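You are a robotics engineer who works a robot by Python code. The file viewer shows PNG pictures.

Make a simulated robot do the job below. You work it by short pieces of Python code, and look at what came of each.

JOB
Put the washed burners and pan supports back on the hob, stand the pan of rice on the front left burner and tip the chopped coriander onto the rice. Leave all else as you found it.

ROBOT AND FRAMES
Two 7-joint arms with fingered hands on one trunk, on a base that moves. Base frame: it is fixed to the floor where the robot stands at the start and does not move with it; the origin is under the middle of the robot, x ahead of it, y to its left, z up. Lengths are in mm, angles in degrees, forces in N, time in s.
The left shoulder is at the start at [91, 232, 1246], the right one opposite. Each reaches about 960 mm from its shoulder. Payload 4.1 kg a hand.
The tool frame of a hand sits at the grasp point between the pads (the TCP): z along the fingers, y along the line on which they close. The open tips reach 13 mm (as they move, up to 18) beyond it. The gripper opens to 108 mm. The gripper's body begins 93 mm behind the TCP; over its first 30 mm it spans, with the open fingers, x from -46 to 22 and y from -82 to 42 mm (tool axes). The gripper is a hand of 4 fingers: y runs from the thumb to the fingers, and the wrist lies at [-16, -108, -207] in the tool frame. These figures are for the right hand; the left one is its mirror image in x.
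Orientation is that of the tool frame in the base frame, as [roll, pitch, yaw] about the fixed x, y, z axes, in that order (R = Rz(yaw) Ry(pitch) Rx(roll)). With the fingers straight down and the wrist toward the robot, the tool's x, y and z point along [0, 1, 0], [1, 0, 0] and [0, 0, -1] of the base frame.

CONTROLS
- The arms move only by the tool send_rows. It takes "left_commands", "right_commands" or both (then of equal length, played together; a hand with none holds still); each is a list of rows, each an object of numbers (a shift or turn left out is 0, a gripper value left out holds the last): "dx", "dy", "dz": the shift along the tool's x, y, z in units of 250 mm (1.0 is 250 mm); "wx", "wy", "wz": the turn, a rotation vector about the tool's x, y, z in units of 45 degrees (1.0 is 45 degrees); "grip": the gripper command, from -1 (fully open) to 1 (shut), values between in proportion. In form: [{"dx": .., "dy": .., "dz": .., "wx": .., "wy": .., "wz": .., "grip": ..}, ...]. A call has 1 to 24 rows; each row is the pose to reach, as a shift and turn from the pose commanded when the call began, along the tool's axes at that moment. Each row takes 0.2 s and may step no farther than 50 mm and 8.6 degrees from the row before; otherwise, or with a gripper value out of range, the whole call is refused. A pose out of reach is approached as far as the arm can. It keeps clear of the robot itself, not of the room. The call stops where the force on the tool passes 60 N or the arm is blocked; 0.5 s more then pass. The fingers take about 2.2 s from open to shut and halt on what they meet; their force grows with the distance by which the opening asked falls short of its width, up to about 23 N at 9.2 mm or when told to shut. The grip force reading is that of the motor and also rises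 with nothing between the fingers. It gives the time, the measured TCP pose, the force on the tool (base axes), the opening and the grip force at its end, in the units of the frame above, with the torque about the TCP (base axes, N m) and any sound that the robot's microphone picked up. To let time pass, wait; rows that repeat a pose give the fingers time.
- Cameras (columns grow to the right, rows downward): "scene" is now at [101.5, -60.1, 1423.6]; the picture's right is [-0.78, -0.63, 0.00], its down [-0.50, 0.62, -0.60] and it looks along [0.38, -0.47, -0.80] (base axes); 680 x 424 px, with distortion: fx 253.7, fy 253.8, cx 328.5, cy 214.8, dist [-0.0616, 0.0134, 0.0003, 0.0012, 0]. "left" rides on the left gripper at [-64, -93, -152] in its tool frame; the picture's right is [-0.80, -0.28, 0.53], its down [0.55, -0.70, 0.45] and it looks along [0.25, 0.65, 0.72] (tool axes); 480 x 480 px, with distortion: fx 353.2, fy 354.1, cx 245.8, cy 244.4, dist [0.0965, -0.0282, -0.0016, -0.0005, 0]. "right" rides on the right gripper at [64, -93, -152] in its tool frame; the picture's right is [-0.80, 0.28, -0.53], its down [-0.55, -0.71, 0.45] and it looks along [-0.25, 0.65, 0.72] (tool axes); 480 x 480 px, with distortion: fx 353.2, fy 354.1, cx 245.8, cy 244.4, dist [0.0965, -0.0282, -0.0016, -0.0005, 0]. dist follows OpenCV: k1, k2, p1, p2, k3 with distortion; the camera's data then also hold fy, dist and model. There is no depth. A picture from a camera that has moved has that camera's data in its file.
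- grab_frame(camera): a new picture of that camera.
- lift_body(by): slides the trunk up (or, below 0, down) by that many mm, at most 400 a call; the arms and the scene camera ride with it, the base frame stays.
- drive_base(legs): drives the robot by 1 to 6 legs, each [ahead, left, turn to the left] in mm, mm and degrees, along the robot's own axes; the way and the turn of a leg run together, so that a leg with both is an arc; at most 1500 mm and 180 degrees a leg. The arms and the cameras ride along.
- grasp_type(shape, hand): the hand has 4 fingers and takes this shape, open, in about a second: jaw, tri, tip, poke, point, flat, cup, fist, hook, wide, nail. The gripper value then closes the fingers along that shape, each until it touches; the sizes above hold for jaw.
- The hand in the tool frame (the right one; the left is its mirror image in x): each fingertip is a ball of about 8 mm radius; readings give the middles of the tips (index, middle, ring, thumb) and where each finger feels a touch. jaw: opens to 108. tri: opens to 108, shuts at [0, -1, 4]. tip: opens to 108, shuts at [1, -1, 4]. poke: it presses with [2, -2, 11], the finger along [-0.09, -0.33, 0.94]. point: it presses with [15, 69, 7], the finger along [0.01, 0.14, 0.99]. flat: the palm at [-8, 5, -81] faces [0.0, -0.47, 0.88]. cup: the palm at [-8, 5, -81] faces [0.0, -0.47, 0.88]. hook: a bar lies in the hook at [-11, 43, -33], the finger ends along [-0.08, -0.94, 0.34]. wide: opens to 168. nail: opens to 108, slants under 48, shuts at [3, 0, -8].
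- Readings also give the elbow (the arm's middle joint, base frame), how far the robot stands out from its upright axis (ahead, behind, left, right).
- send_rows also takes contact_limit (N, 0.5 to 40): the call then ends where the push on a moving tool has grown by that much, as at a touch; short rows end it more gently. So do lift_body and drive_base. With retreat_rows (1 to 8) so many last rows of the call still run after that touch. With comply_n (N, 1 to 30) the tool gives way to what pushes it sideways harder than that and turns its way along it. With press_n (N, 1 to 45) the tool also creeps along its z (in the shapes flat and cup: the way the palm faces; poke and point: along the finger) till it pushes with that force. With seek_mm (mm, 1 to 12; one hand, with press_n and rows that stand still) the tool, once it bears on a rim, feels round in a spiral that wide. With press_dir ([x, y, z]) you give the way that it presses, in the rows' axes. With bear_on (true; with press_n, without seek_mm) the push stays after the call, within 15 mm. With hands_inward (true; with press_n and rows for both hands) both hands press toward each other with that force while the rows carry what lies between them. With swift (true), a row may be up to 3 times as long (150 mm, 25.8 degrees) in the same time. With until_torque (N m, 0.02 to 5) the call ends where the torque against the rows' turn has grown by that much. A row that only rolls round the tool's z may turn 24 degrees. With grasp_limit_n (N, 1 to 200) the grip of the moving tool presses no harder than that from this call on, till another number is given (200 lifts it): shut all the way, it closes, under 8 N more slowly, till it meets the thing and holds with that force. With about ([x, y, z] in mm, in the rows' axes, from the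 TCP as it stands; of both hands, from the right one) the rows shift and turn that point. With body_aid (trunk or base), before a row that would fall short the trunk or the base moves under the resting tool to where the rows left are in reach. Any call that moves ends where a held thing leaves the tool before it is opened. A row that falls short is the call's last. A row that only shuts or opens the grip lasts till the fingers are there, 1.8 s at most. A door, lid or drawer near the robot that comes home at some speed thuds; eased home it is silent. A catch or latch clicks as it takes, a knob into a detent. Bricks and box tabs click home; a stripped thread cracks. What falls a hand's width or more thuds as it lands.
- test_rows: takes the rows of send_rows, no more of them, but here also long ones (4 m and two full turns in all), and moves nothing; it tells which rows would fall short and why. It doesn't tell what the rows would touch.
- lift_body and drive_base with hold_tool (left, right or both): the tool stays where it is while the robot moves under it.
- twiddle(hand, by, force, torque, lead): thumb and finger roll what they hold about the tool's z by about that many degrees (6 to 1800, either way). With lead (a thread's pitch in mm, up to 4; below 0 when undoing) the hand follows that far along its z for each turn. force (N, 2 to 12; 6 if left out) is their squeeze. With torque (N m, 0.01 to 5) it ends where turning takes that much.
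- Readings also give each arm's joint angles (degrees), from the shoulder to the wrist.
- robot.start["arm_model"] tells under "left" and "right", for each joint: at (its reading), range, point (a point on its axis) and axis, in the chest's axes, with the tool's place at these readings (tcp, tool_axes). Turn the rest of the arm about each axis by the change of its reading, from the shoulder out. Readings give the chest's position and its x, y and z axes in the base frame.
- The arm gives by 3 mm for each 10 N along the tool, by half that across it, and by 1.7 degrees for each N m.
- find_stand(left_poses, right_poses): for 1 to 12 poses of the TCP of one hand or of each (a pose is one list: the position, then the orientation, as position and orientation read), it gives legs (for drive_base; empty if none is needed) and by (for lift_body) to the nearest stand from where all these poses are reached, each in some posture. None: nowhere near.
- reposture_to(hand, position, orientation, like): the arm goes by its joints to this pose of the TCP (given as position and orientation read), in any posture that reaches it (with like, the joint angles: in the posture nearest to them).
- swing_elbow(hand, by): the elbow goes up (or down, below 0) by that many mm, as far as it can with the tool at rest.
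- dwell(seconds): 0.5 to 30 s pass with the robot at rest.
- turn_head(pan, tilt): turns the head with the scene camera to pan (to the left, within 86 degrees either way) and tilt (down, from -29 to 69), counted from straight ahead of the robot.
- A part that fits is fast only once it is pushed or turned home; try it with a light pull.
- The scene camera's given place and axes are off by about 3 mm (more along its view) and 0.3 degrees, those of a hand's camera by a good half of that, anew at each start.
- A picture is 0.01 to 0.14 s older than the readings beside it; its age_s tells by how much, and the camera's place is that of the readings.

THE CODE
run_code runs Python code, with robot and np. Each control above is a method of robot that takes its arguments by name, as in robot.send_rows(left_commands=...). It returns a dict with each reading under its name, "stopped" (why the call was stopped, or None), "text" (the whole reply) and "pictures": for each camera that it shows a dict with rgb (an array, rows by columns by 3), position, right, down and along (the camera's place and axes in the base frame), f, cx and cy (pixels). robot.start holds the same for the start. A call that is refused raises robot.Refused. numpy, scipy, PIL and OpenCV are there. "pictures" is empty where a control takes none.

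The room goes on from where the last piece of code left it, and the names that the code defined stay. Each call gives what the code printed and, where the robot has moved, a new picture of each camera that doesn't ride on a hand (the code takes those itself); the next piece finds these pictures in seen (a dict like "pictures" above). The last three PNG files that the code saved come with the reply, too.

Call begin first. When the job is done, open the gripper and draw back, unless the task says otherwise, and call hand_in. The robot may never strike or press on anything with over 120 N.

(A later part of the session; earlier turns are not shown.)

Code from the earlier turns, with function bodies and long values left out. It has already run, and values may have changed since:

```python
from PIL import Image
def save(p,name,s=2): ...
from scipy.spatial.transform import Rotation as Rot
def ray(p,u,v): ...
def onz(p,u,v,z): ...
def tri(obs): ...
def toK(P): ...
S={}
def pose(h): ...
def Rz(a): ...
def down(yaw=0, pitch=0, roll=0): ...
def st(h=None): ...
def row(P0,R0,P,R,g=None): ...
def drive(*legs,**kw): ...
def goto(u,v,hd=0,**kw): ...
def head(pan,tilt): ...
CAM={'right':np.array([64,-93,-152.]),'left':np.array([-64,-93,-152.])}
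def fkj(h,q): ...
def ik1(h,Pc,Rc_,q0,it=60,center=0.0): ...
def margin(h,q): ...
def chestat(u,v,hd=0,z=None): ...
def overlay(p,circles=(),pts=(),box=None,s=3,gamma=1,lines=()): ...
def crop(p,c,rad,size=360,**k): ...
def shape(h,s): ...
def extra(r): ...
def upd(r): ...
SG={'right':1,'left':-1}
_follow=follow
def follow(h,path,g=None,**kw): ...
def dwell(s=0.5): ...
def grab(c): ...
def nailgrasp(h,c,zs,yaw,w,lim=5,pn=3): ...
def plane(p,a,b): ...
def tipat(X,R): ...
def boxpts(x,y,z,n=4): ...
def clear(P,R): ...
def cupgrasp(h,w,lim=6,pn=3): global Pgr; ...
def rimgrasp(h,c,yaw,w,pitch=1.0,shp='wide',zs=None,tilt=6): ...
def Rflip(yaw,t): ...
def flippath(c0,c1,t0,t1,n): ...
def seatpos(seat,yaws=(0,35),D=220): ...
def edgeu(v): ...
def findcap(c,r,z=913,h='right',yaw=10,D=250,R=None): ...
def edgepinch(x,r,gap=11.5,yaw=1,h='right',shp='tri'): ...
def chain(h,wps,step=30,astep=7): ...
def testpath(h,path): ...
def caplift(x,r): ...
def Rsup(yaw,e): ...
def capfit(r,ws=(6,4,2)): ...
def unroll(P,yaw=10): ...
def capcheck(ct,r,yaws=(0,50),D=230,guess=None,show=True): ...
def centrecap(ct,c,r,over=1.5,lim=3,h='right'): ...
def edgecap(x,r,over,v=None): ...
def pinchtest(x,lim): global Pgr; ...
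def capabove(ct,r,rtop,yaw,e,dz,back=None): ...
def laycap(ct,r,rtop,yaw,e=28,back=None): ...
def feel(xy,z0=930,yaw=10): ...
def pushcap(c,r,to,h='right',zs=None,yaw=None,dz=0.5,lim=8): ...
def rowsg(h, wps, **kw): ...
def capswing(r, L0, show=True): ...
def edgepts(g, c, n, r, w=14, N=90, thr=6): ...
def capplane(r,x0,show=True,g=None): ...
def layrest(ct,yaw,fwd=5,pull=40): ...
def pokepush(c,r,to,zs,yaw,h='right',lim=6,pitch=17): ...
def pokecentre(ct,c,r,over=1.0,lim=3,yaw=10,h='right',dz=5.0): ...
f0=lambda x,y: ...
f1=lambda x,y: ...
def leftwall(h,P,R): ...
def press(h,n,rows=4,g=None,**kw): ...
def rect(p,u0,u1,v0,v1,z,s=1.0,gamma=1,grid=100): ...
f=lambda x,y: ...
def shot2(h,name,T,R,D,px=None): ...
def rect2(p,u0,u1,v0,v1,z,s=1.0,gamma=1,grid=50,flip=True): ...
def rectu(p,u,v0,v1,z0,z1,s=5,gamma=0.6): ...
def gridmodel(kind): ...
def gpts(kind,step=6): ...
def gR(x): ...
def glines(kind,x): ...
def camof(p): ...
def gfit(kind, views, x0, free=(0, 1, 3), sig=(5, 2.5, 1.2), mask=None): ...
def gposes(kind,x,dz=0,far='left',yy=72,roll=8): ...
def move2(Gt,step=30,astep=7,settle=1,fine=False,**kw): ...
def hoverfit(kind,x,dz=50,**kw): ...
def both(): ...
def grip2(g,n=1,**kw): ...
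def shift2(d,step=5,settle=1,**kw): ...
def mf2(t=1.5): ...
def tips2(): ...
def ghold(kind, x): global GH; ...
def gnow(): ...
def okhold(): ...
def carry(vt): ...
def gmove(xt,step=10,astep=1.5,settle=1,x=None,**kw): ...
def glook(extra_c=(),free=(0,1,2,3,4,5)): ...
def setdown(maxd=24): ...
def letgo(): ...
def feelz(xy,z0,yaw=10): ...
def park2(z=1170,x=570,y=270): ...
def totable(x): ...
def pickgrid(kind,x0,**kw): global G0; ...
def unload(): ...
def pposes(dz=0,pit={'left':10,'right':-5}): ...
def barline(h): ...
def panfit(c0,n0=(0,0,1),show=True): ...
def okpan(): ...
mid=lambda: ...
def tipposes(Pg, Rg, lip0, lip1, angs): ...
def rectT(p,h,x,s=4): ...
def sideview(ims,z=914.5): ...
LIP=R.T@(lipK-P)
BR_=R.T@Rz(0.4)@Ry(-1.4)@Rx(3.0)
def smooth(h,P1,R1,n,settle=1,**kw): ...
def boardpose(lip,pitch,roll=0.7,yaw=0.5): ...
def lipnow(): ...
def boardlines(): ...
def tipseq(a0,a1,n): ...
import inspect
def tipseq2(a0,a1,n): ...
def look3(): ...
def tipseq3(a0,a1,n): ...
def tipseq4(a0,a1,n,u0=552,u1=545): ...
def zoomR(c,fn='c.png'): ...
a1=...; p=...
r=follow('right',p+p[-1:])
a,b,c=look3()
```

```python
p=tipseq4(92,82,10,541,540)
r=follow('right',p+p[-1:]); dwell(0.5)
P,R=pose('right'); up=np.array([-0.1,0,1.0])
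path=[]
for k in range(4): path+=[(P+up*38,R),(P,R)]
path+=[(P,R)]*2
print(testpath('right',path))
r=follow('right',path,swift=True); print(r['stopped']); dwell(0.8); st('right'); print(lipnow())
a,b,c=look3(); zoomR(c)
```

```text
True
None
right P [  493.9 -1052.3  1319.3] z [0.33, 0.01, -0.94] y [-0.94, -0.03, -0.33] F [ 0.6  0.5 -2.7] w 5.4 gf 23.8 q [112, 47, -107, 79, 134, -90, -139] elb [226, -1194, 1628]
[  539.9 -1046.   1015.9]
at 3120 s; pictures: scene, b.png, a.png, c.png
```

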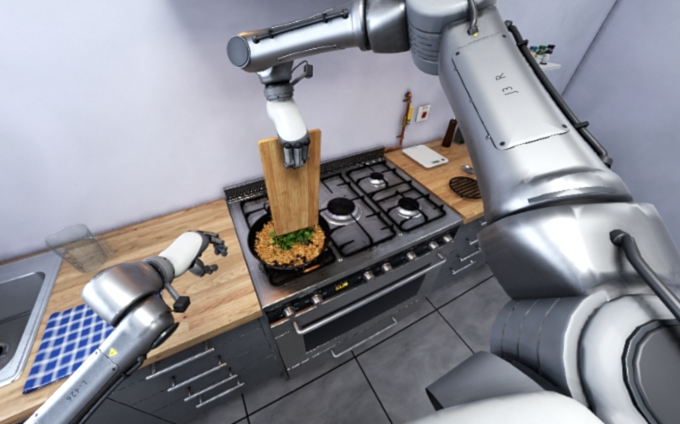

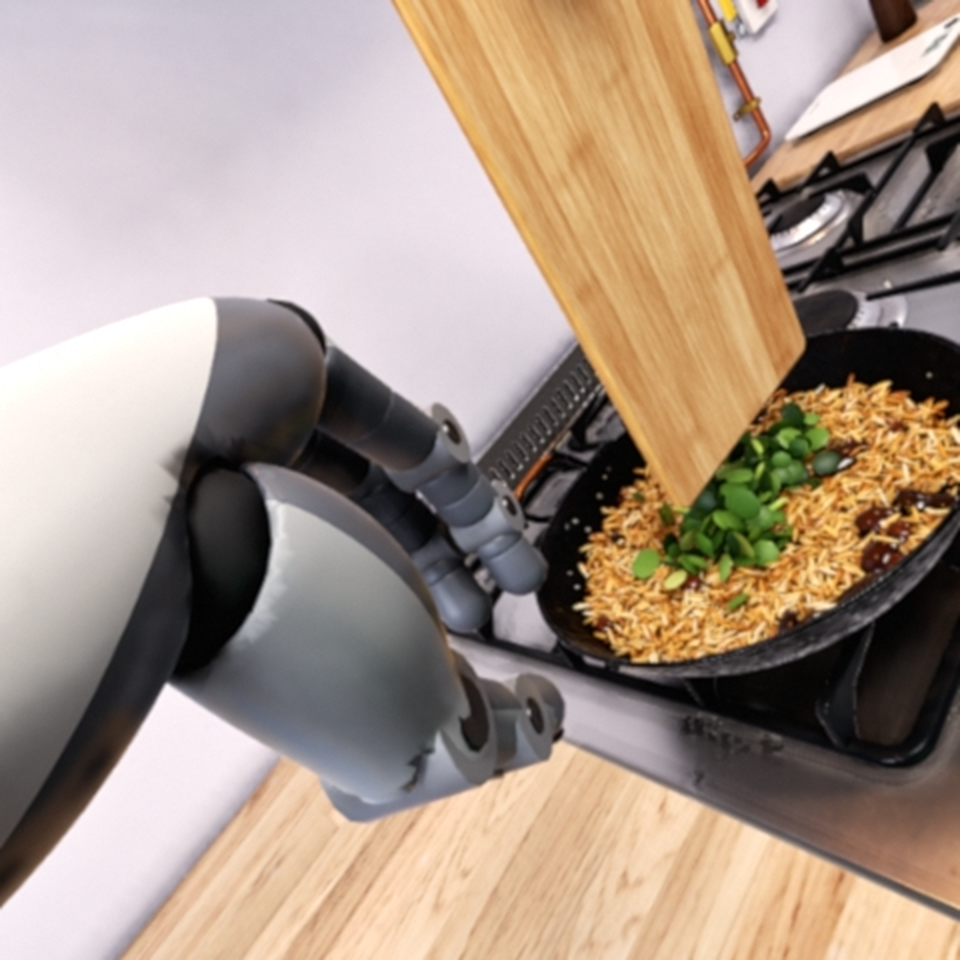

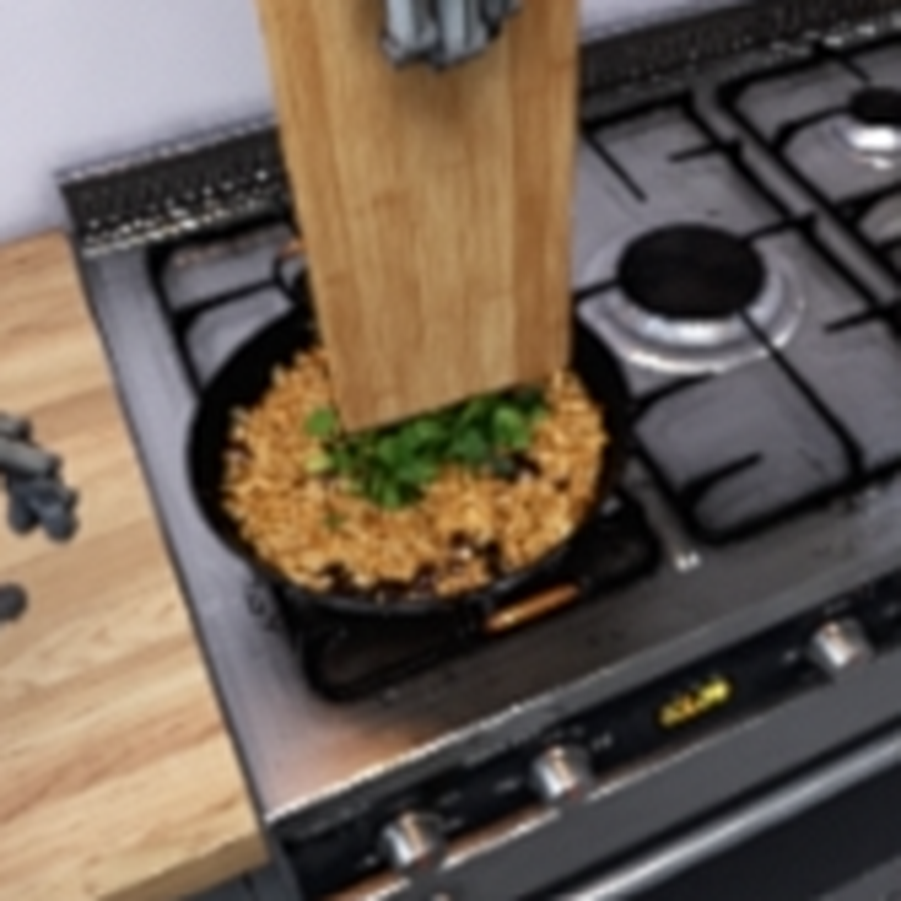

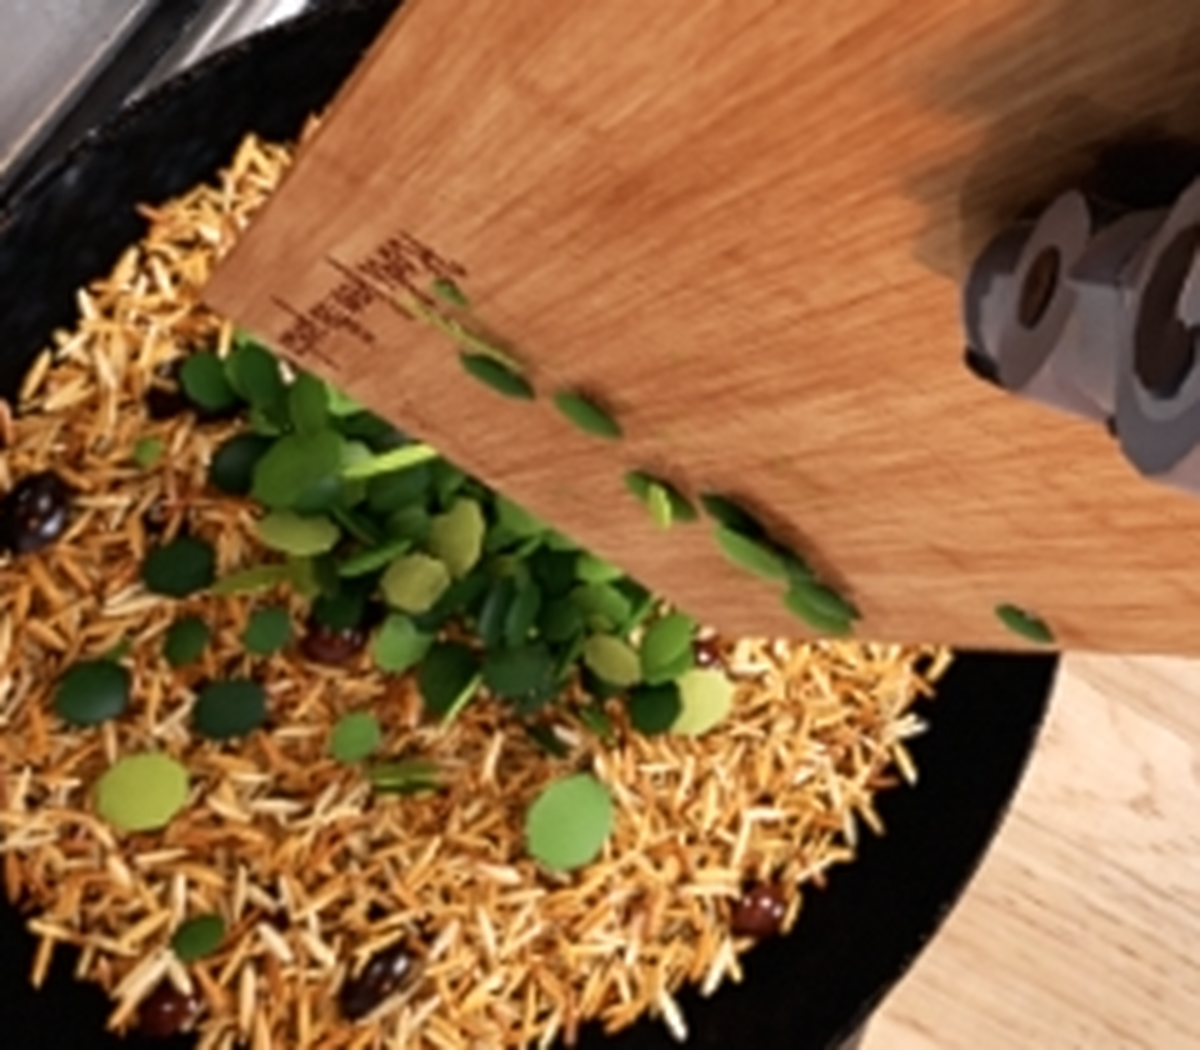

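```python
P,R=pose('right'); Rb=R@BR_; l=P+R@LIP
def onboard(p,u,v,l,Rb):
    o,r=ray(p,u,v); n=Rb[:,2]; X=o+r*((l-o)@n)/(r@n); return Rb.T@(X-l)
pts={'cornerR':(200,300),'cornerL':(710,640),'small':(450,293),'stem':(460,335),'l1':(497,375),'l2':(588,413),'l3':(660,497),'l4':(730,512),'l5':(755,550),'l6':(820,605),'stray':(1025,622)}
for k,(x,y) in pts.items(): print(k,onboard(c,20+x/5,270+y/5,l,Rb))
```

```text
cornerR [151.3 -84.7  -0. ]
cornerL [258.8 136.4  -0. ]
small [-86.7 -41.3  -0. ]
stem [-47.9 -31.8   0. ]
l1 [-26.3 -17.9   0. ]
l2 [-48.5   1.2   0. ]
l3 [ 4.7 36.5 -0. ]
l4 [-34.9  44.3   0. ]
l5 [-4.  62.6 -0. ]
l6 [18.2 91.7 -0. ]
stray [-119.5   87.6   -0. ]
at 3120 s; pictures: none, as the robot has not moved
```

```python
import itertools, time
def armcloud(h,q,ch):
    c,Rch=ch; P,R,pts,ax=fkj(h,np.array(q,float)); W=c+np.array(pts)@Rch.T; P=c+Rch@P; R=Rch@R
    s=SG[h]; C=[]
    def seg(a,b,r,n=6): 
        for t in np.linspace(0,1,n): C.append([*(a+(b-a)*t),r])
    seg(W[2],W[3],65); seg(W[3],W[4],70,3); seg(W[4],W[5],55); seg(W[5],W[6],60,2)
    T=lambda x,y,z:P+R@np.array([x*s,y,z])
    seg(W[6],T(-13,-15,-100),50,4); seg(T(-13,-15,-100),T(-10,0,-40),48,3); seg(T(-5,0,-40),T(0,0,0),15,3)
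    C.append([*(P+R@CAM[h]),28])
    return np.array(C)
def cdist(A,B): return float((np.linalg.norm(A[:,None,:3]-B[None,:,:3],axis=2)-A[:,None,3]-B[None,:,3]).min())
def solve(h,P,R,ch,q0):
    c,Rch=ch; q=np.array(q0,float)
    for k in range(3):
        q,ok,pts=ik1(h,Rch.T@(P-c),Rch.T@R,q,it=20,center=0.15)
    return q,ok
qr0=[78,59,-75,105,71,-73,-115]; ql0=[62,25,-48,69,52,-35,9]
res=[]; t0=time.time()
for bu,bv,hd,psi in [(-400,-900,-20,0),(-350,-900,-30,0),(-300,-850,-40,0),(-330,-1000,0,30),(-280,-1050,0,40),(-280,-950,-15,25),(-250,-1000,-10,40),(-250,-1100,0,45),(-300,-1100,0,30)]:
    ch=chestat(bu,bv,hd,1420)
    lip=np.array([561,-1029.5,1018])-Rz(psi)@[25,10,0]
    P,R=boardpose(lip,40,1.0,psi); Rb=R@BR_
    qr,ok=solve('right',P,R,ch,qr0); A=armcloud('right',qr,ch)
    print((bu,bv,hd,psi),'right',ok,round(margin('right',qr)),np.round(qr).astype(int).tolist())
    for phi,lean in [(-90,0),(-70,10),(-50,15),(-30,15),(-50,30)]:
        Rl=Rot.from_rotvec(Rb[:,1]*np.radians(lean)).as_matrix()@down(phi)
        m=99;d=999
        for s_,t_ in [(-190,65),(-130,-45),(5,-45),(5,65)]:
            Pl=lip+Rb@[s_,t_,0]-Rl@[0,0,11]
            ql,okl=solve('left',Pl,Rl,ch,ql0); m=min(m,margin('left',ql) if okl else -1); d=min(d,cdist(A,armcloud('left',ql,ch)))
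        print('     ',phi,lean,'m',round(m),'d',round(d),np.round(ql).astype(int).tolist())
print(time.time()-t0)
```

```text
(-400, -900, -20, 0) right True 44 [90, 25, -85, 97, 66, -71, -107]
      -90 0 m -1 d -19 [72, 21, -41, 14, 93, -70, -77]
      -70 10 m -1 d -21 [75, 17, -44, 2, 94, -66, -60]
      -50 15 m -1 d -6 [66, 29, -58, 37, 90, -58, -16]
      -30 15 m -1 d 14 [70, 25, -73, 29, 91, -52, 6]
      -50 30 m -1 d 18 [66, 29, -52, 38, 91, -73, -12]
(-350, -900, -30, 0) right True 40 [93, 17, -86, 98, 66, -70, -106]
      -90 0 m -1 d 28 [61, 36, -36, 32, 91, -70, -68]
      -70 10 m -1 d -8 [66, 33, -39, 19, 92, -67, -52]
      -50 15 m -1 d 47 [66, 34, -49, 24, 90, -60, -25]
      -30 15 m -1 d -41 [58, 38, -46, 45, 66, -60, 14]
      -50 30 m -1 d 51 [70, 29, -46, 9, 92, -75, -29]
(-300, -850, -40, 0) right True 38 [94, 15, -86, 103, 66, -69, -109]
      -90 0 m 32 d 47 [47, 56, -44, 64, 98, -58, -48]
      -70 10 m 32 d 45 [46, 55, -43, 64, 92, -57, -23]
      -50 15 m 31 d 49 [44, 55, -42, 69, 77, -57, 6]
      -30 15 m 28 d 49 [41, 53, -39, 74, 58, -64, 34]
      -50 30 m -1 d 27 [56, 46, -41, 37, 91, -72, -11]
(-330, -1000, 0, 30) right True 21 [77, 66, -81, 123, 68, -60, -133]
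      -90 0 m -1 d 44 [76, 5, -46, 16, 93, -70, -78]
      -70 10 m -1 d 61 [78, 2, -42, 4, 95, -66, -65]
      -50 15 m -1 d 50 [68, 13, -54, 37, 90, -56, -23]
      -30 15 m -1 d 34 [74, 9, -68, 26, 91, -49, -2]
      -50 30 m -1 d 72 [64, 15, -42, 42, 88, -66, -18]
(-280, -1050, 0, 40) right True 19 [77, 68, -82, 125, 71, -57, -143]
      -90 0 m -1 d 56 [71, 12, -45, 27, 91, -72, -74]
      -70 10 m -1 d 67 [67, 15, -41, 33, 89, -66, -52]
      -50 15 m -1 d 73 [66, 19, -52, 42, 90, -56, -25]
      -30 15 m -1 d 61 [61, 22, -52, 57, 67, -55, 12]
      -50 30 m -1 d 85 [74, 9, -33, 9, 94, -70, -43]
(-280, -950, -15, 25) right True 21 [82, 53, -84, 123, 66, -63, -128]
      -90 0 m -1 d 58 [63, 30, -52, 49, 96, -64, -58]
      -70 10 m -1 d 69 [61, 32, -51, 52, 94, -59, -35]
      -50 15 m -1 d 67 [58, 34, -51, 60, 81, -55, -4]
      -30 15 m -1 d 50 [54, 32, -48, 68, 59, -60, 26]
      -50 30 m -1 d 86 [66, 22, -37, 26, 90, -69, -25]
(-250, -1000, -10, 40) right True 21 [80, 62, -83, 123, 74, -56, -150]
      -90 0 m -1 d 56 [61, 33, -56, 62, 96, -62, -52]
      -70 10 m -1 d 67 [57, 35, -53, 66, 93, -55, -31]
      -50 15 m -1 d 73 [53, 36, -51, 73, 78, -53, -1]
      -30 15 m 37 d 61 [49, 34, -48, 79, 56, -58, 29]
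      -50 30 m -1 d 85 [55, 31, -44, 55, 96, -60, -15]
(-250, -1100, 0, 45) right True 18 [78, 66, -82, 126, 71, -57, -144]
      -90 0 m -1 d 55 [66, 24, -53, 47, 98, -69, -67]
      -70 10 m -1 d 66 [62, 27, -51, 52, 97, -62, -46]
      -50 15 m -1 d 73 [58, 30, -53, 62, 88, -54, -17]
      -30 15 m -1 d 67 [54, 30, -51, 72, 64, -55, 16]
      -50 30 m -1 d 85 [63, 21, -40, 34, 100, -68, -34]
(-300, -1100, 0, 30) right True 18 [80, 55, -83, 126, 63, -67, -118]
      -90 0 m -1 d 57 [70, 16, -43, 26, 91, -75, -79]
      -70 10 m -1 d 68 [73, 13, -40, 16, 93, -71, -65]
      -50 15 m -1 d 74 [76, 10, -44, 6, 95, -64, -49]
      -30 15 m -1 d 53 [66, 21, -53, 42, 77, -56, -2]
      -50 30 m -1 d 86 [75, 12, -37, 6, 93, -75, -44]
3.1692960262298584
at 3120 s; pictures: none, as the robot has not moved
```

```python
for bu,bv,hd,psi in [(-280,-880,-40,15),(-270,-900,-35,20),(-260,-900,-40,20),(-290,-900,-35,15)]:
    ch=chestat(bu,bv,hd,1430)
    lip=np.array([561,-1029.5,1018])-Rz(psi)@[25,10,0]
    P,R=boardpose(lip,40,1.0,psi); Rb=R@BR_
    qr,ok=solve('right',P,R,ch,qr0); A=armcloud('right',qr,ch)
    print((bu,bv,hd,psi),'right',ok,round(margin('right',qr)),np.round(qr).astype(int).tolist())
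    for phi,lean in [(-70,10),(-50,15),(-60,20),(-50,30)]:
        Rl=Rot.from_rotvec(Rb[:,1]*np.radians(lean)).as_matrix()@down(phi)
        m=99;d=999
        for s_,t_ in [(-190,65),(-130,-45),(5,-45),(5,65)]:
            Pl=lip+Rb@[s_,t_,0]-Rl@[0,0,11]
            ql,okl=solve('left',Pl,Rl,ch,ql0); m=min(m,margin('left',ql) if okl else -1); d=min(d,cdist(A,armcloud('left',ql,ch)))
        print('     ',phi,lean,'m',round(m),'d',round(d),np.round(ql).astype(int).tolist())
p=tipseq4(82,68,10,540,538); print(testpath('right',p))
r=follow('right',p+p[-1:]); st('right')
r=drive([-140,0,0],hold_tool='both'); print(r['stopped']); st(); print(lipnow())
```

```text
(-280, -880, -40, 15) right True 39 [91, 23, -86, 105, 69, -61, -130]
      -70 10 m 27 d 67 [38, 61, -41, 77, 92, -51, -19]
      -50 15 m 26 d 56 [35, 60, -38, 81, 76, -52, 11]
      -60 20 m 31 d 78 [39, 58, -38, 70, 93, -56, -10]
      -50 30 m 19 d 86 [41, 55, -36, 63, 94, -63, -2]
(-270, -900, -35, 20) right True 34 [89, 30, -86, 110, 69, -60, -133]
      -70 10 m 28 d 69 [41, 57, -43, 78, 90, -51, -19]
      -50 15 m 26 d 61 [37, 56, -41, 82, 75, -52, 11]
      -60 20 m 31 d 78 [41, 55, -40, 72, 92, -56, -10]
      -50 30 m 19 d 86 [42, 52, -37, 65, 93, -62, -2]
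(-260, -900, -40, 20) right True 37 [91, 25, -87, 107, 70, -59, -135]
      -70 10 m 23 d 69 [33, 65, -40, 85, 91, -48, -15]
      -50 15 m 21 d 61 [29, 63, -37, 89, 74, -49, 15]
      -60 20 m 26 d 78 [33, 62, -36, 80, 93, -53, -7]
      -50 30 m 30 d 86 [34, 60, -33, 73, 95, -59, 1]
(-290, -900, -35, 15) right True 37 [90, 26, -86, 107, 67, -62, -125]
      -70 10 m 31 d 67 [44, 55, -43, 70, 92, -54, -24]
      -50 15 m 29 d 56 [41, 55, -42, 75, 78, -54, 6]
      -60 20 m 19 d 78 [45, 52, -40, 62, 94, -60, -16]
      -50 30 m -1 d 86 [48, 49, -38, 53, 94, -66, -8]
True
right P [  422.  -1052.5  1296.7] z [0.55, 0.02, -0.84] y [-0.84, -0.03, -0.55] F [ 0.2 -0.3 -3.3] w 5.4 gf 22.5 q [120, 60, -114, 114, 121, -66, -122] elb [166, -1257, 1669]
None
left P [ 406.9 -799.8 1152.7] z [0.33, -0.27, -0.91] y [0.7, -0.58, 0.42] F [ 0.2 -0.5  0.2] w 22.1 gf 0.1 q [42, 33, -43, 102, 32, -46, 24] elb [24, -447, 1204]
right P [  423.8 -1049.5  1295.6] z [0.55, 0.02, -0.83] y [-0.83, -0.04, -0.55] F [ 0.3 -0.2 -3. ] w 4.9 gf 23.9 q [111, 46, -109, 78, 124, -76, -139] elb [97, -1187, 1611]
base [-327.4 -846.4   -0.1] chest z 1429.5 out [779.0, 289.0, 476.0, 431.0] t 3128.0
[  542.7 -1040.9  1012.8]
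at 3128 s; pictures: scene
```

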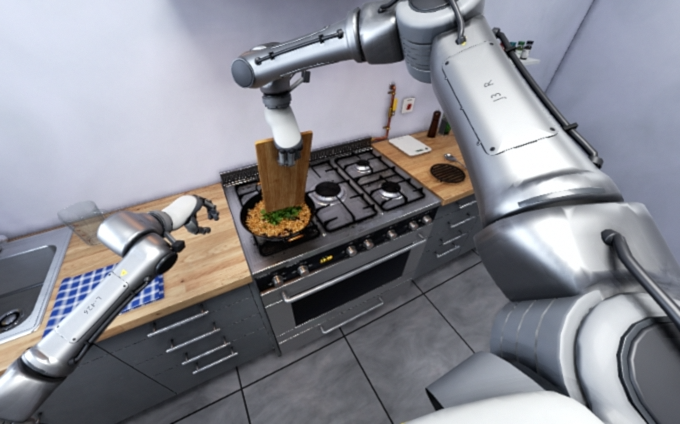

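```python
r=upd(robot.swing_elbow(hand='right',by=-90)); extra(r); st('right')
p=tipseq4(68,55,10,540,536); print(testpath('right',p))
r=follow('right',p+p[-1:]); st('right')
r=drive([0,0,-20],hold_tool='both'); print(r['stopped']); st(); print(lipnow())
```

```text
right P [  423.6 -1049.5  1295.5] z [0.55, 0.02, -0.84] y [-0.83, -0.04, -0.55] F [-0.8 -0.1 -4.1] w 5.0 gf 23.1 q [93, 48, -78, 80, 104, -93, -131] elb [110, -1228, 1527]
True
right P [  361.  -1055.5  1264.4] z [0.72, 0.02, -0.69] y [-0.69, -0.03, -0.72] F [ 0.   0.9 -3.5] w 5.2 gf 22.7 q [88, 61, -79, 111, 89, -80, -113] elb [65, -1311, 1514]
None
left P [ 406.5 -799.3 1152.2] z [0.32, -0.28, -0.9] y [0.69, -0.58, 0.43] F [ 0.  -0.2  0.4] w 22.1 gf 0.0 q [19, 52, -26, 117, 28, -46, 33] elb [51, -418, 1211]
right P [  361.7 -1055.2  1264.2] z [0.73, 0.01, -0.68] y [-0.68, -0.03, -0.73] F [-0.4  0.  -3.7] w 5.3 gf 22.8 q [94, 30, -78, 90, 88, -81, -123] elb [19, -1264, 1499]
base [-324.4 -841.7  -20. ] chest z 1429.8 out [740.0, 289.0, 614.0, 341.0] t 3136.2
[  543.  -1047.8  1016.7]
at 3136 s; pictures: scene
```

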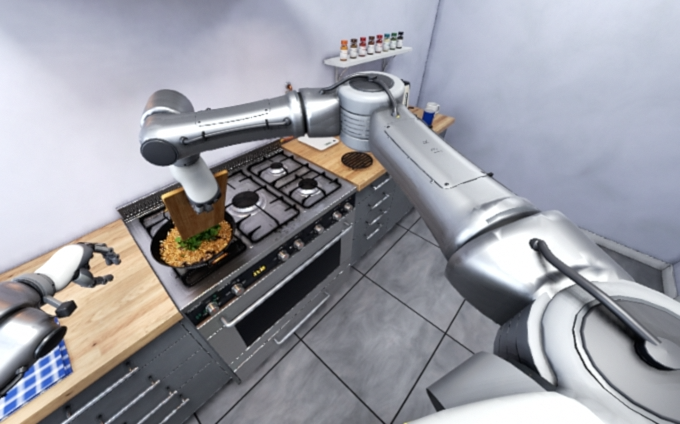

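```python
PSI=15; LIPW=np.array([561,-1029.5,1018])-Rz(PSI)@[25,10,0]
P,R=boardpose(LIPW,40,1.0,PSI); RbW=R@BR_
l0=lipnow()
p=[boardpose(l0+(LIPW-l0)*s,55-15*s,1.5-0.5*s,0.5+(PSI-0.5)*s) for s in np.linspace(0,1,17)[1:]]
print(testpath('right',p))
r=follow('right',p+p[-1:]); st('right')
RlW=Rot.from_rotvec(RbW[:,1]*np.radians(20)).as_matrix()@down(-60)
path=chain('left',[([480,-830,1190],down(-55,5))]); print(testpath('left',path)); follow('left',path+path[-1:])
r=drive([0,0,-20],hold_tool='both'); print(r['stopped'])
r=goto(-280,-880,-40,hold_tool='both'); st(); print(lipnow())
head(15,45)
```

```text
True
right P [  311.2 -1114.9  1210.5] z [0.84, 0.24, -0.48] y [-0.45, -0.16, -0.88] F [-0.  -0.1 -2.1] w 5.3 gf 23.5 q [80, 48, -82, 114, 66, -64, -128] elb [-64, -1377, 1449]
True
None
left P [ 479.1 -833.6 1189.4] z [0.05, -0.07, -1.0] y [0.57, -0.82, 0.09] F [ 0.8 -0.2  0.9] w 22.1 gf 0.0 q [0, 100, -18, 117, 78, -28, 20] elb [196, -476, 1489]
right P [  310.2 -1116.3  1210.4] z [0.85, 0.23, -0.48] y [-0.45, -0.16, -0.88] F [ 0.2 -0.2 -4. ] w 5.6 gf 22.9 q [87, 22, -82, 106, 66, -66, -130] elb [-72, -1371, 1440]
base [-279.6 -880.2  -39.9] chest z 1430.7 out [620.0, 289.0, 695.0, 316.0] t 3149.8
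[  538.1 -1049.2  1016.2]
at 3151 s; pictures: scene
```

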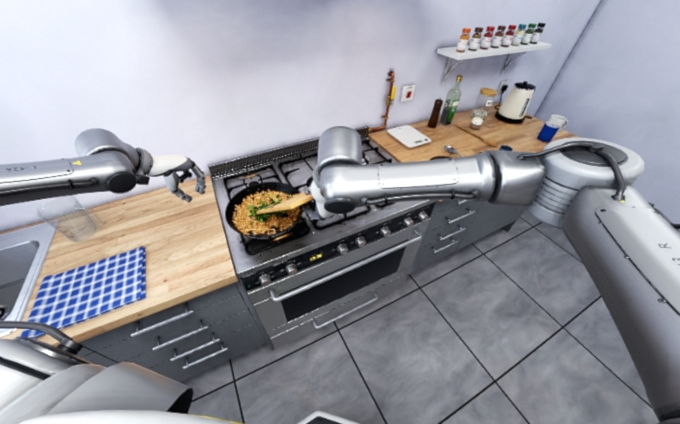

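```python
shape('left','poke'); print(S['left_fingertips'])
P,R=pose('right'); RbW=R@BR_; LW=P+R@LIP
TIP=np.array([-2,-2,11.])
def wp(s,t,h,Rl=None):
    Rl=RlW if Rl is None else Rl
    return LW+RbW@np.array([s,t,h],float)-Rl@TIP,Rl
path=chain('left',[wp(-60,110,110),wp(-60,60,100)],30,6); print(testpath('left',path))
r=follow('left',path+path[-1:]); dwell(); st()
b=grab('left'); c=grab('right'); a=grab('scene')
overlay(b,s=2,lines=boardlines()).save('b.png'); overlay(c,s=2,lines=boardlines()).save('c.png'); crop(a,[480,-1035,1100],300,size=900).save('a.png')
```

```text
[[-1.8, 4.3, 3.8], [10.0, -4.1, -48.2], [27.2, -8.2, -53.9], [-6.6, -0.9, -40.9]]
True
left P [ 547.5 -987.4 1142.1] z [-0.33, -0.09, -0.94] y [0.49, -0.87, -0.09] F [-0.1  0.6 -0.1] w 0.1 gf 0.0 q [44, 64, -32, 76, 94, -66, -3] elb [298, -655, 1341]
right P [  310.3 -1116.3  1210.5] z [0.85, 0.23, -0.48] y [-0.45, -0.16, -0.88] F [-0.2  0.4 -3.7] w 5.6 gf 23.3 q [87, 22, -82, 106, 66, -66, -130] elb [-72, -1368, 1440]
base [-279.6 -880.2  -39.9] chest z 1430.8 out [768.0, 289.0, 626.0, 317.0] t 3155.6
at 3156 s; pictures: scene, b.png, c.png, a.png
```

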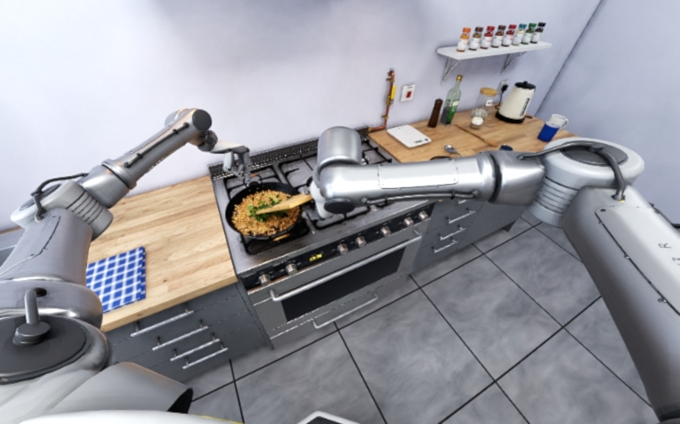

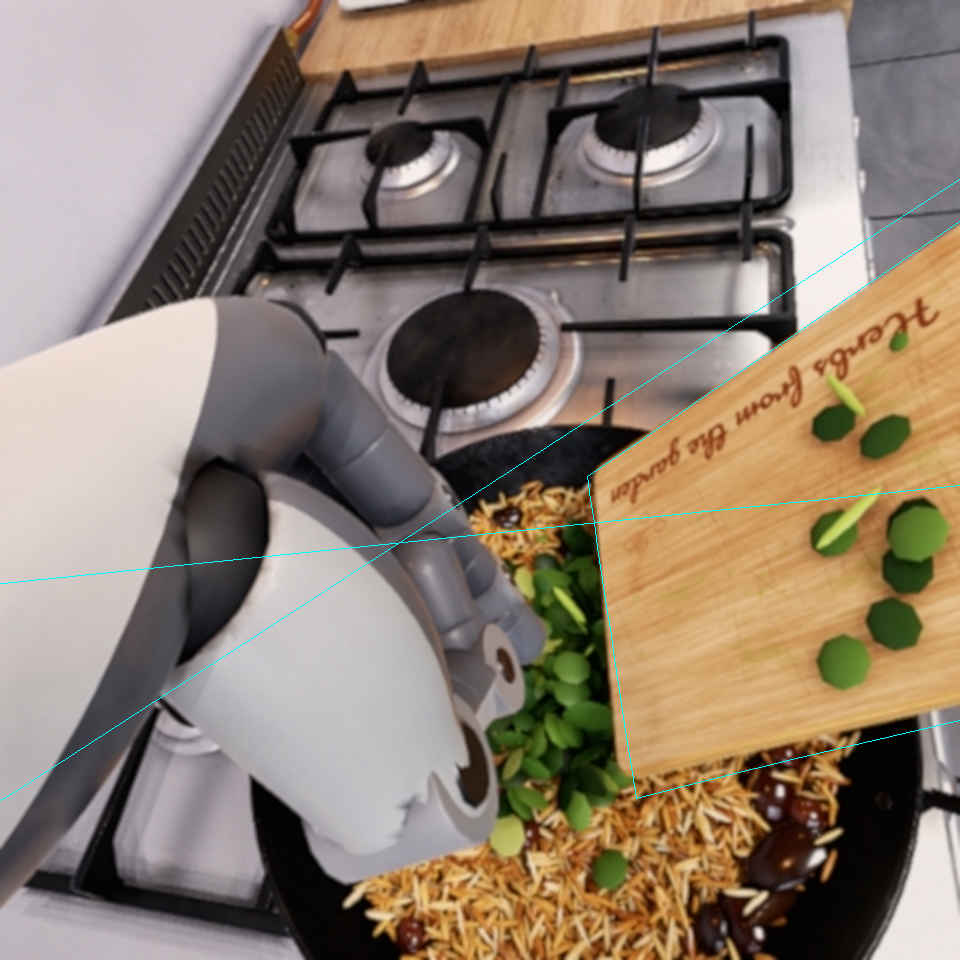

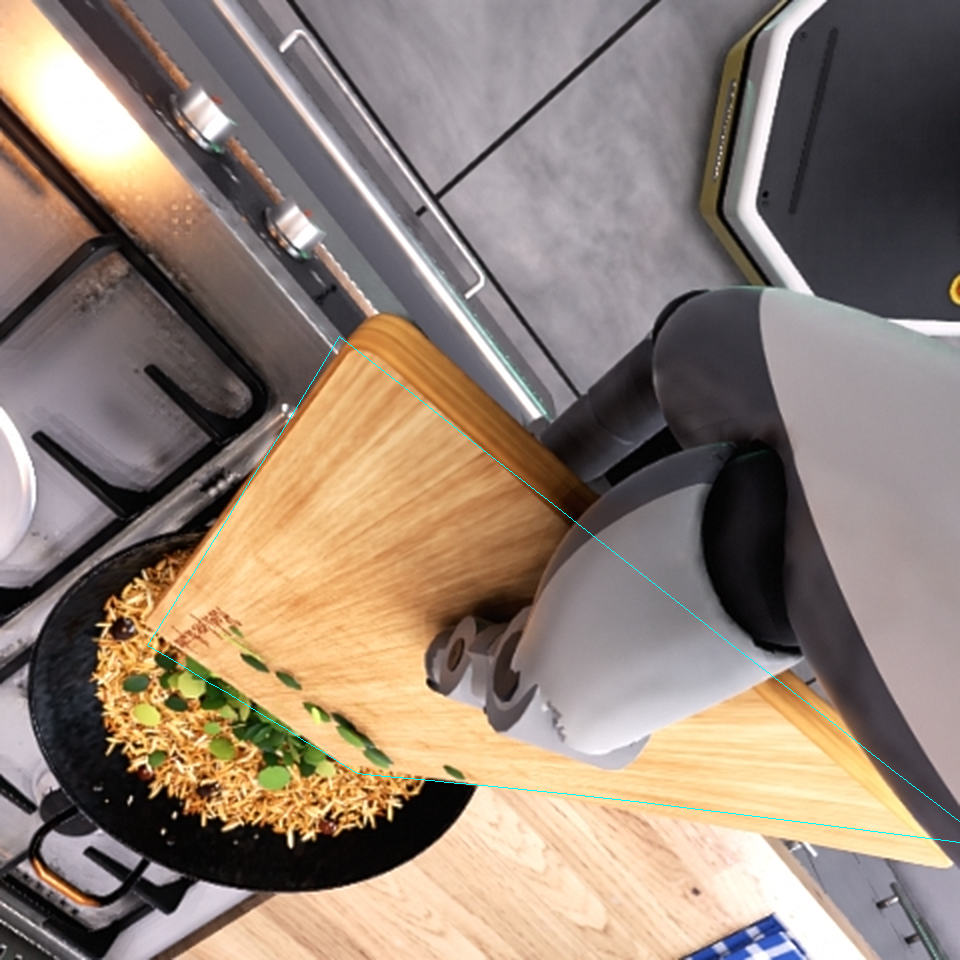

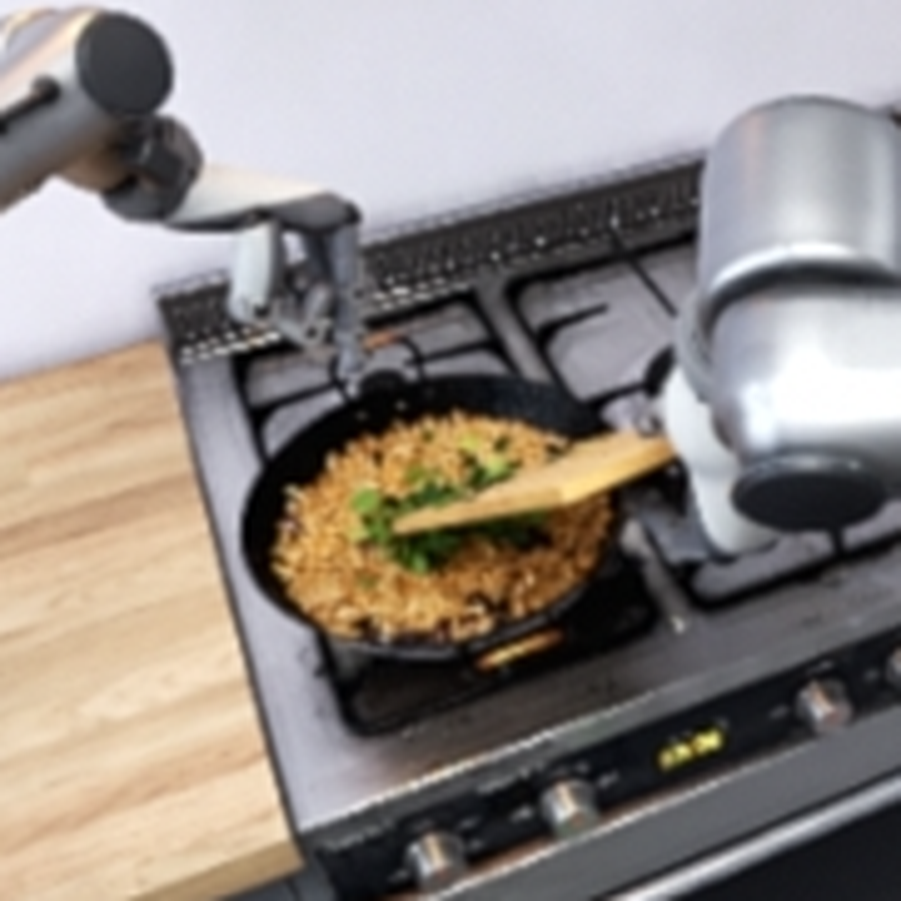

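```python
px={'small':(899,340),'stem':(845,394),'l1':(833,423),'l2':(885,436),'l3':(835,533),'stem2':(850,518),'l4':(918,530),'l4b':(908,570),'l5':(894,623),'l6':(844,661),'cR':(592,474),'cL':(628,772),'eL':(940,700),'eR':(940,243)}
LF={k:onboard(b,x/2,y/2,LW,RbW) for k,(x,y) in px.items()}
for k in LF: print(k,LF[k])
pr={'l1':(254,662),'l2':(288,680),'l3':(316,712),'l6':(376,757),'small':(236,632)}
for k,(x,y) in pr.items():
    X,e=tri([(b,px[k][0]/2,px[k][1]/2),(c,x/2,y/2)]); print(k,RbW.T@(X-LW),e)
print(onboard(c,454/2,773/2,LW,RbW))
```

```text
small [-145.7  -45.4    0. ]
stem [-124.   -37.3    0. ]
l1 [-116.7  -29.     0. ]
l2 [-129.9  -14.2   -0. ]
l3 [-104.2   10.4    0. ]
stem2 [-110.4    7.6    0. ]
l4 [-127.3   20.7    0. ]
l4b [-120.2   31.4   -0. ]
l5 [-110.8   45.1    0. ]
l6 [-92.7  51.3   0. ]
cR [ -3.5 -73.9  -0. ]
cL [ 2.  65.5 -0. ]
eL [-114.2   69.1   -0. ]
eR [-168.4  -71.7   -0. ]
l1 [-116.   -30.4   -2. ] [0.0, 0.0]
l2 [-129.8  -14.5   -0.8] [0.1, 0.1]
l3 [-104.1   10.2   -0. ] [0.2, 0.2]
l6 [-93.3  51.8   1.1] [0.2, 0.2]
small [-145.1  -47.4   -3.1] [0.3, 0.3]
[-161.8   66.    -0. ]
at 3156 s; pictures: none, as the robot has not moved
```

```python
def tipb():
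    P,R=pose('left'); C=P+R@np.array(S['left_fingertips'][0]); return RbW.T@(C-LW)-[0,0,8]
CT=np.array(S['left_fingertips'][0])
def wq(s,t,h):  # ball of the index tip touching height h over the model plane
    return LW+RbW@np.array([s,t,h+8],float)-RlW@CT,RlW
path=chain('left',[wq(-152,26,30),wq(-152,26,8)],20,6); print(testpath('left',path))
r=follow('left',path+path[-1:]*2); dwell(); print(tipb()); st()
for h in (4,2,0,-2,-4):
    follow('left',[wq(-152,26,h)]*2); dwell(0.6); print(h,tipb(),RbW.T@toK(S['left_contact_force']),RbW.T@toK(S['right_contact_force']),[ (k,S[k]) for k in S if 'left' in k and 'touch' in k])
    if (RbW.T@toK(S['left_contact_force']))[2]>0.9: break
b=grab('left'); c=grab('right'); save(b,'b.png',2); zoomR(c)
```

```text
True
[-151.5   24.6    8.5]
left P [  434.2 -1050.4  1128.6] z [-0.33, -0.09, -0.94] y [0.49, -0.87, -0.09] F [ 0.6  0.3 -0.4] w 0.1 gf 0.1 q [37, 64, -36, 101, 80, -59, 21] elb [284, -631, 1326]
right P [  310.2 -1116.3  1210.5] z [0.85, 0.23, -0.48] y [-0.45, -0.16, -0.88] F [ 0.4  0.1 -4.3] w 6.1 gf 22.8 q [87, 22, -82, 106, 66, -66, -130] elb [-68, -1370, 1438]
base [-279.6 -880.2  -39.9] chest z 1434.5 out [721.0, 289.0, 639.0, 317.0] t 3158.6
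4 [-151.9   26.1    2.1] [ 0.1 -0.2  0.1] [ 1.2 -0.7 -2.4] [('left_touch', None)]
2 [-151.9   26.1    2.1] [-0.3 -0.3  0.6] [ 2.8  0.6 -2.6] [('left_touch', None)]
0 [-152.6   27.6    1.6] [ 0.3 -0.4 -0.2] [ 2.   0.1 -2.8] [('left_touch', None)]
-2 [-149.9   25.4   -3.6] [0.3 0.9 0.2] [ 2.8 -0.4 -2.8] [('left_touch', [[-4.6, 3.7, 11.8], None, None, None])]
-4 [-151.7   27.3   -1.8] [ 0.1 -0.7  0.8] [ 3.  -1.2 -3.8] [('left_touch', [[-5.0, 4.1, 11.5], None, None, None])]
at 3166 s; pictures: scene, b.png, c.png
```

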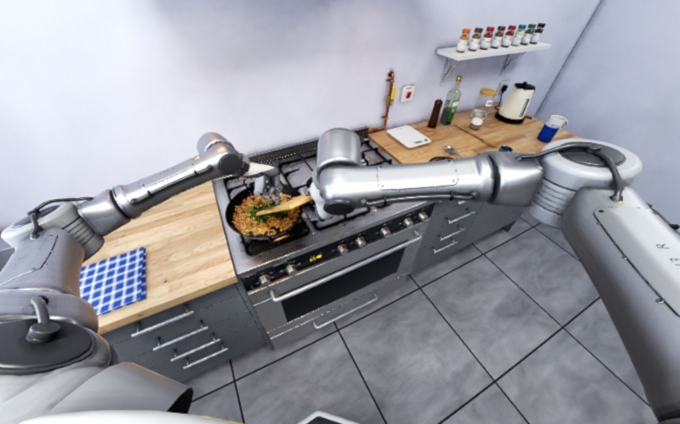

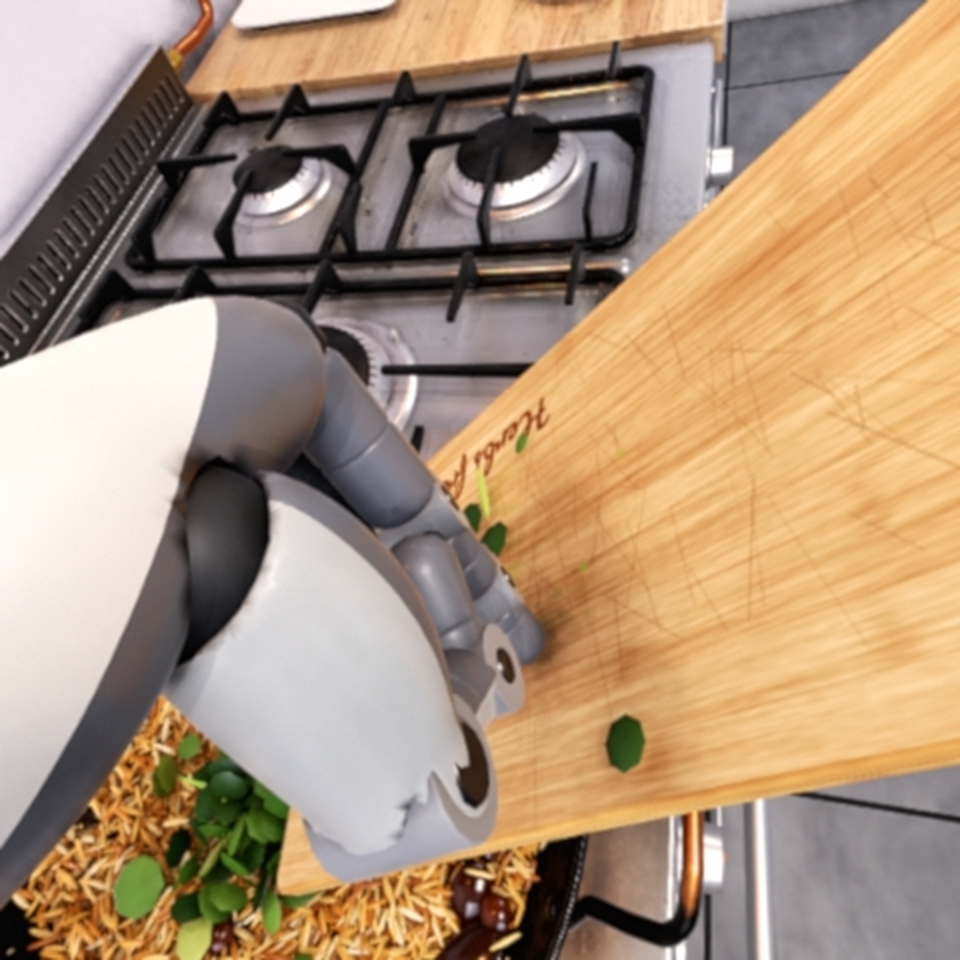

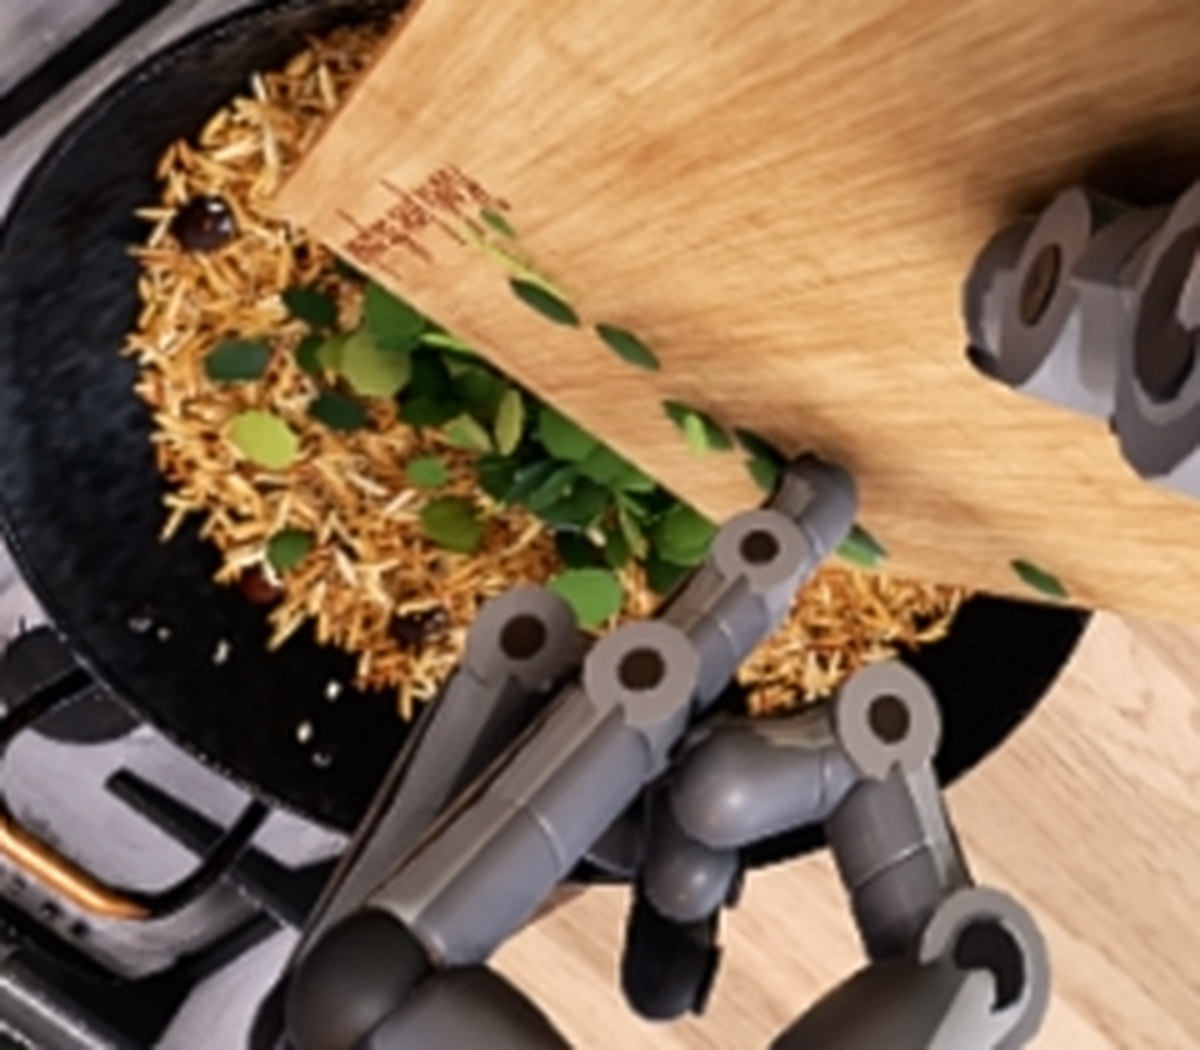

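```python
path=chain('left',[wq(-90,26,-4)],6,6)
r=follow('left',path+path[-1:]); dwell(0.6); print(tipb(),RbW.T@toK(S['left_contact_force']),S['left_touch'])
b=grab('left'); c=grab('right'); save(b,'b.png',2); zoomR(c)
```

```text
[-89.9  24.6  -4.2] [0.9 0.5 0.5] None
at 3170 s; pictures: scene, b.png, c.png
```

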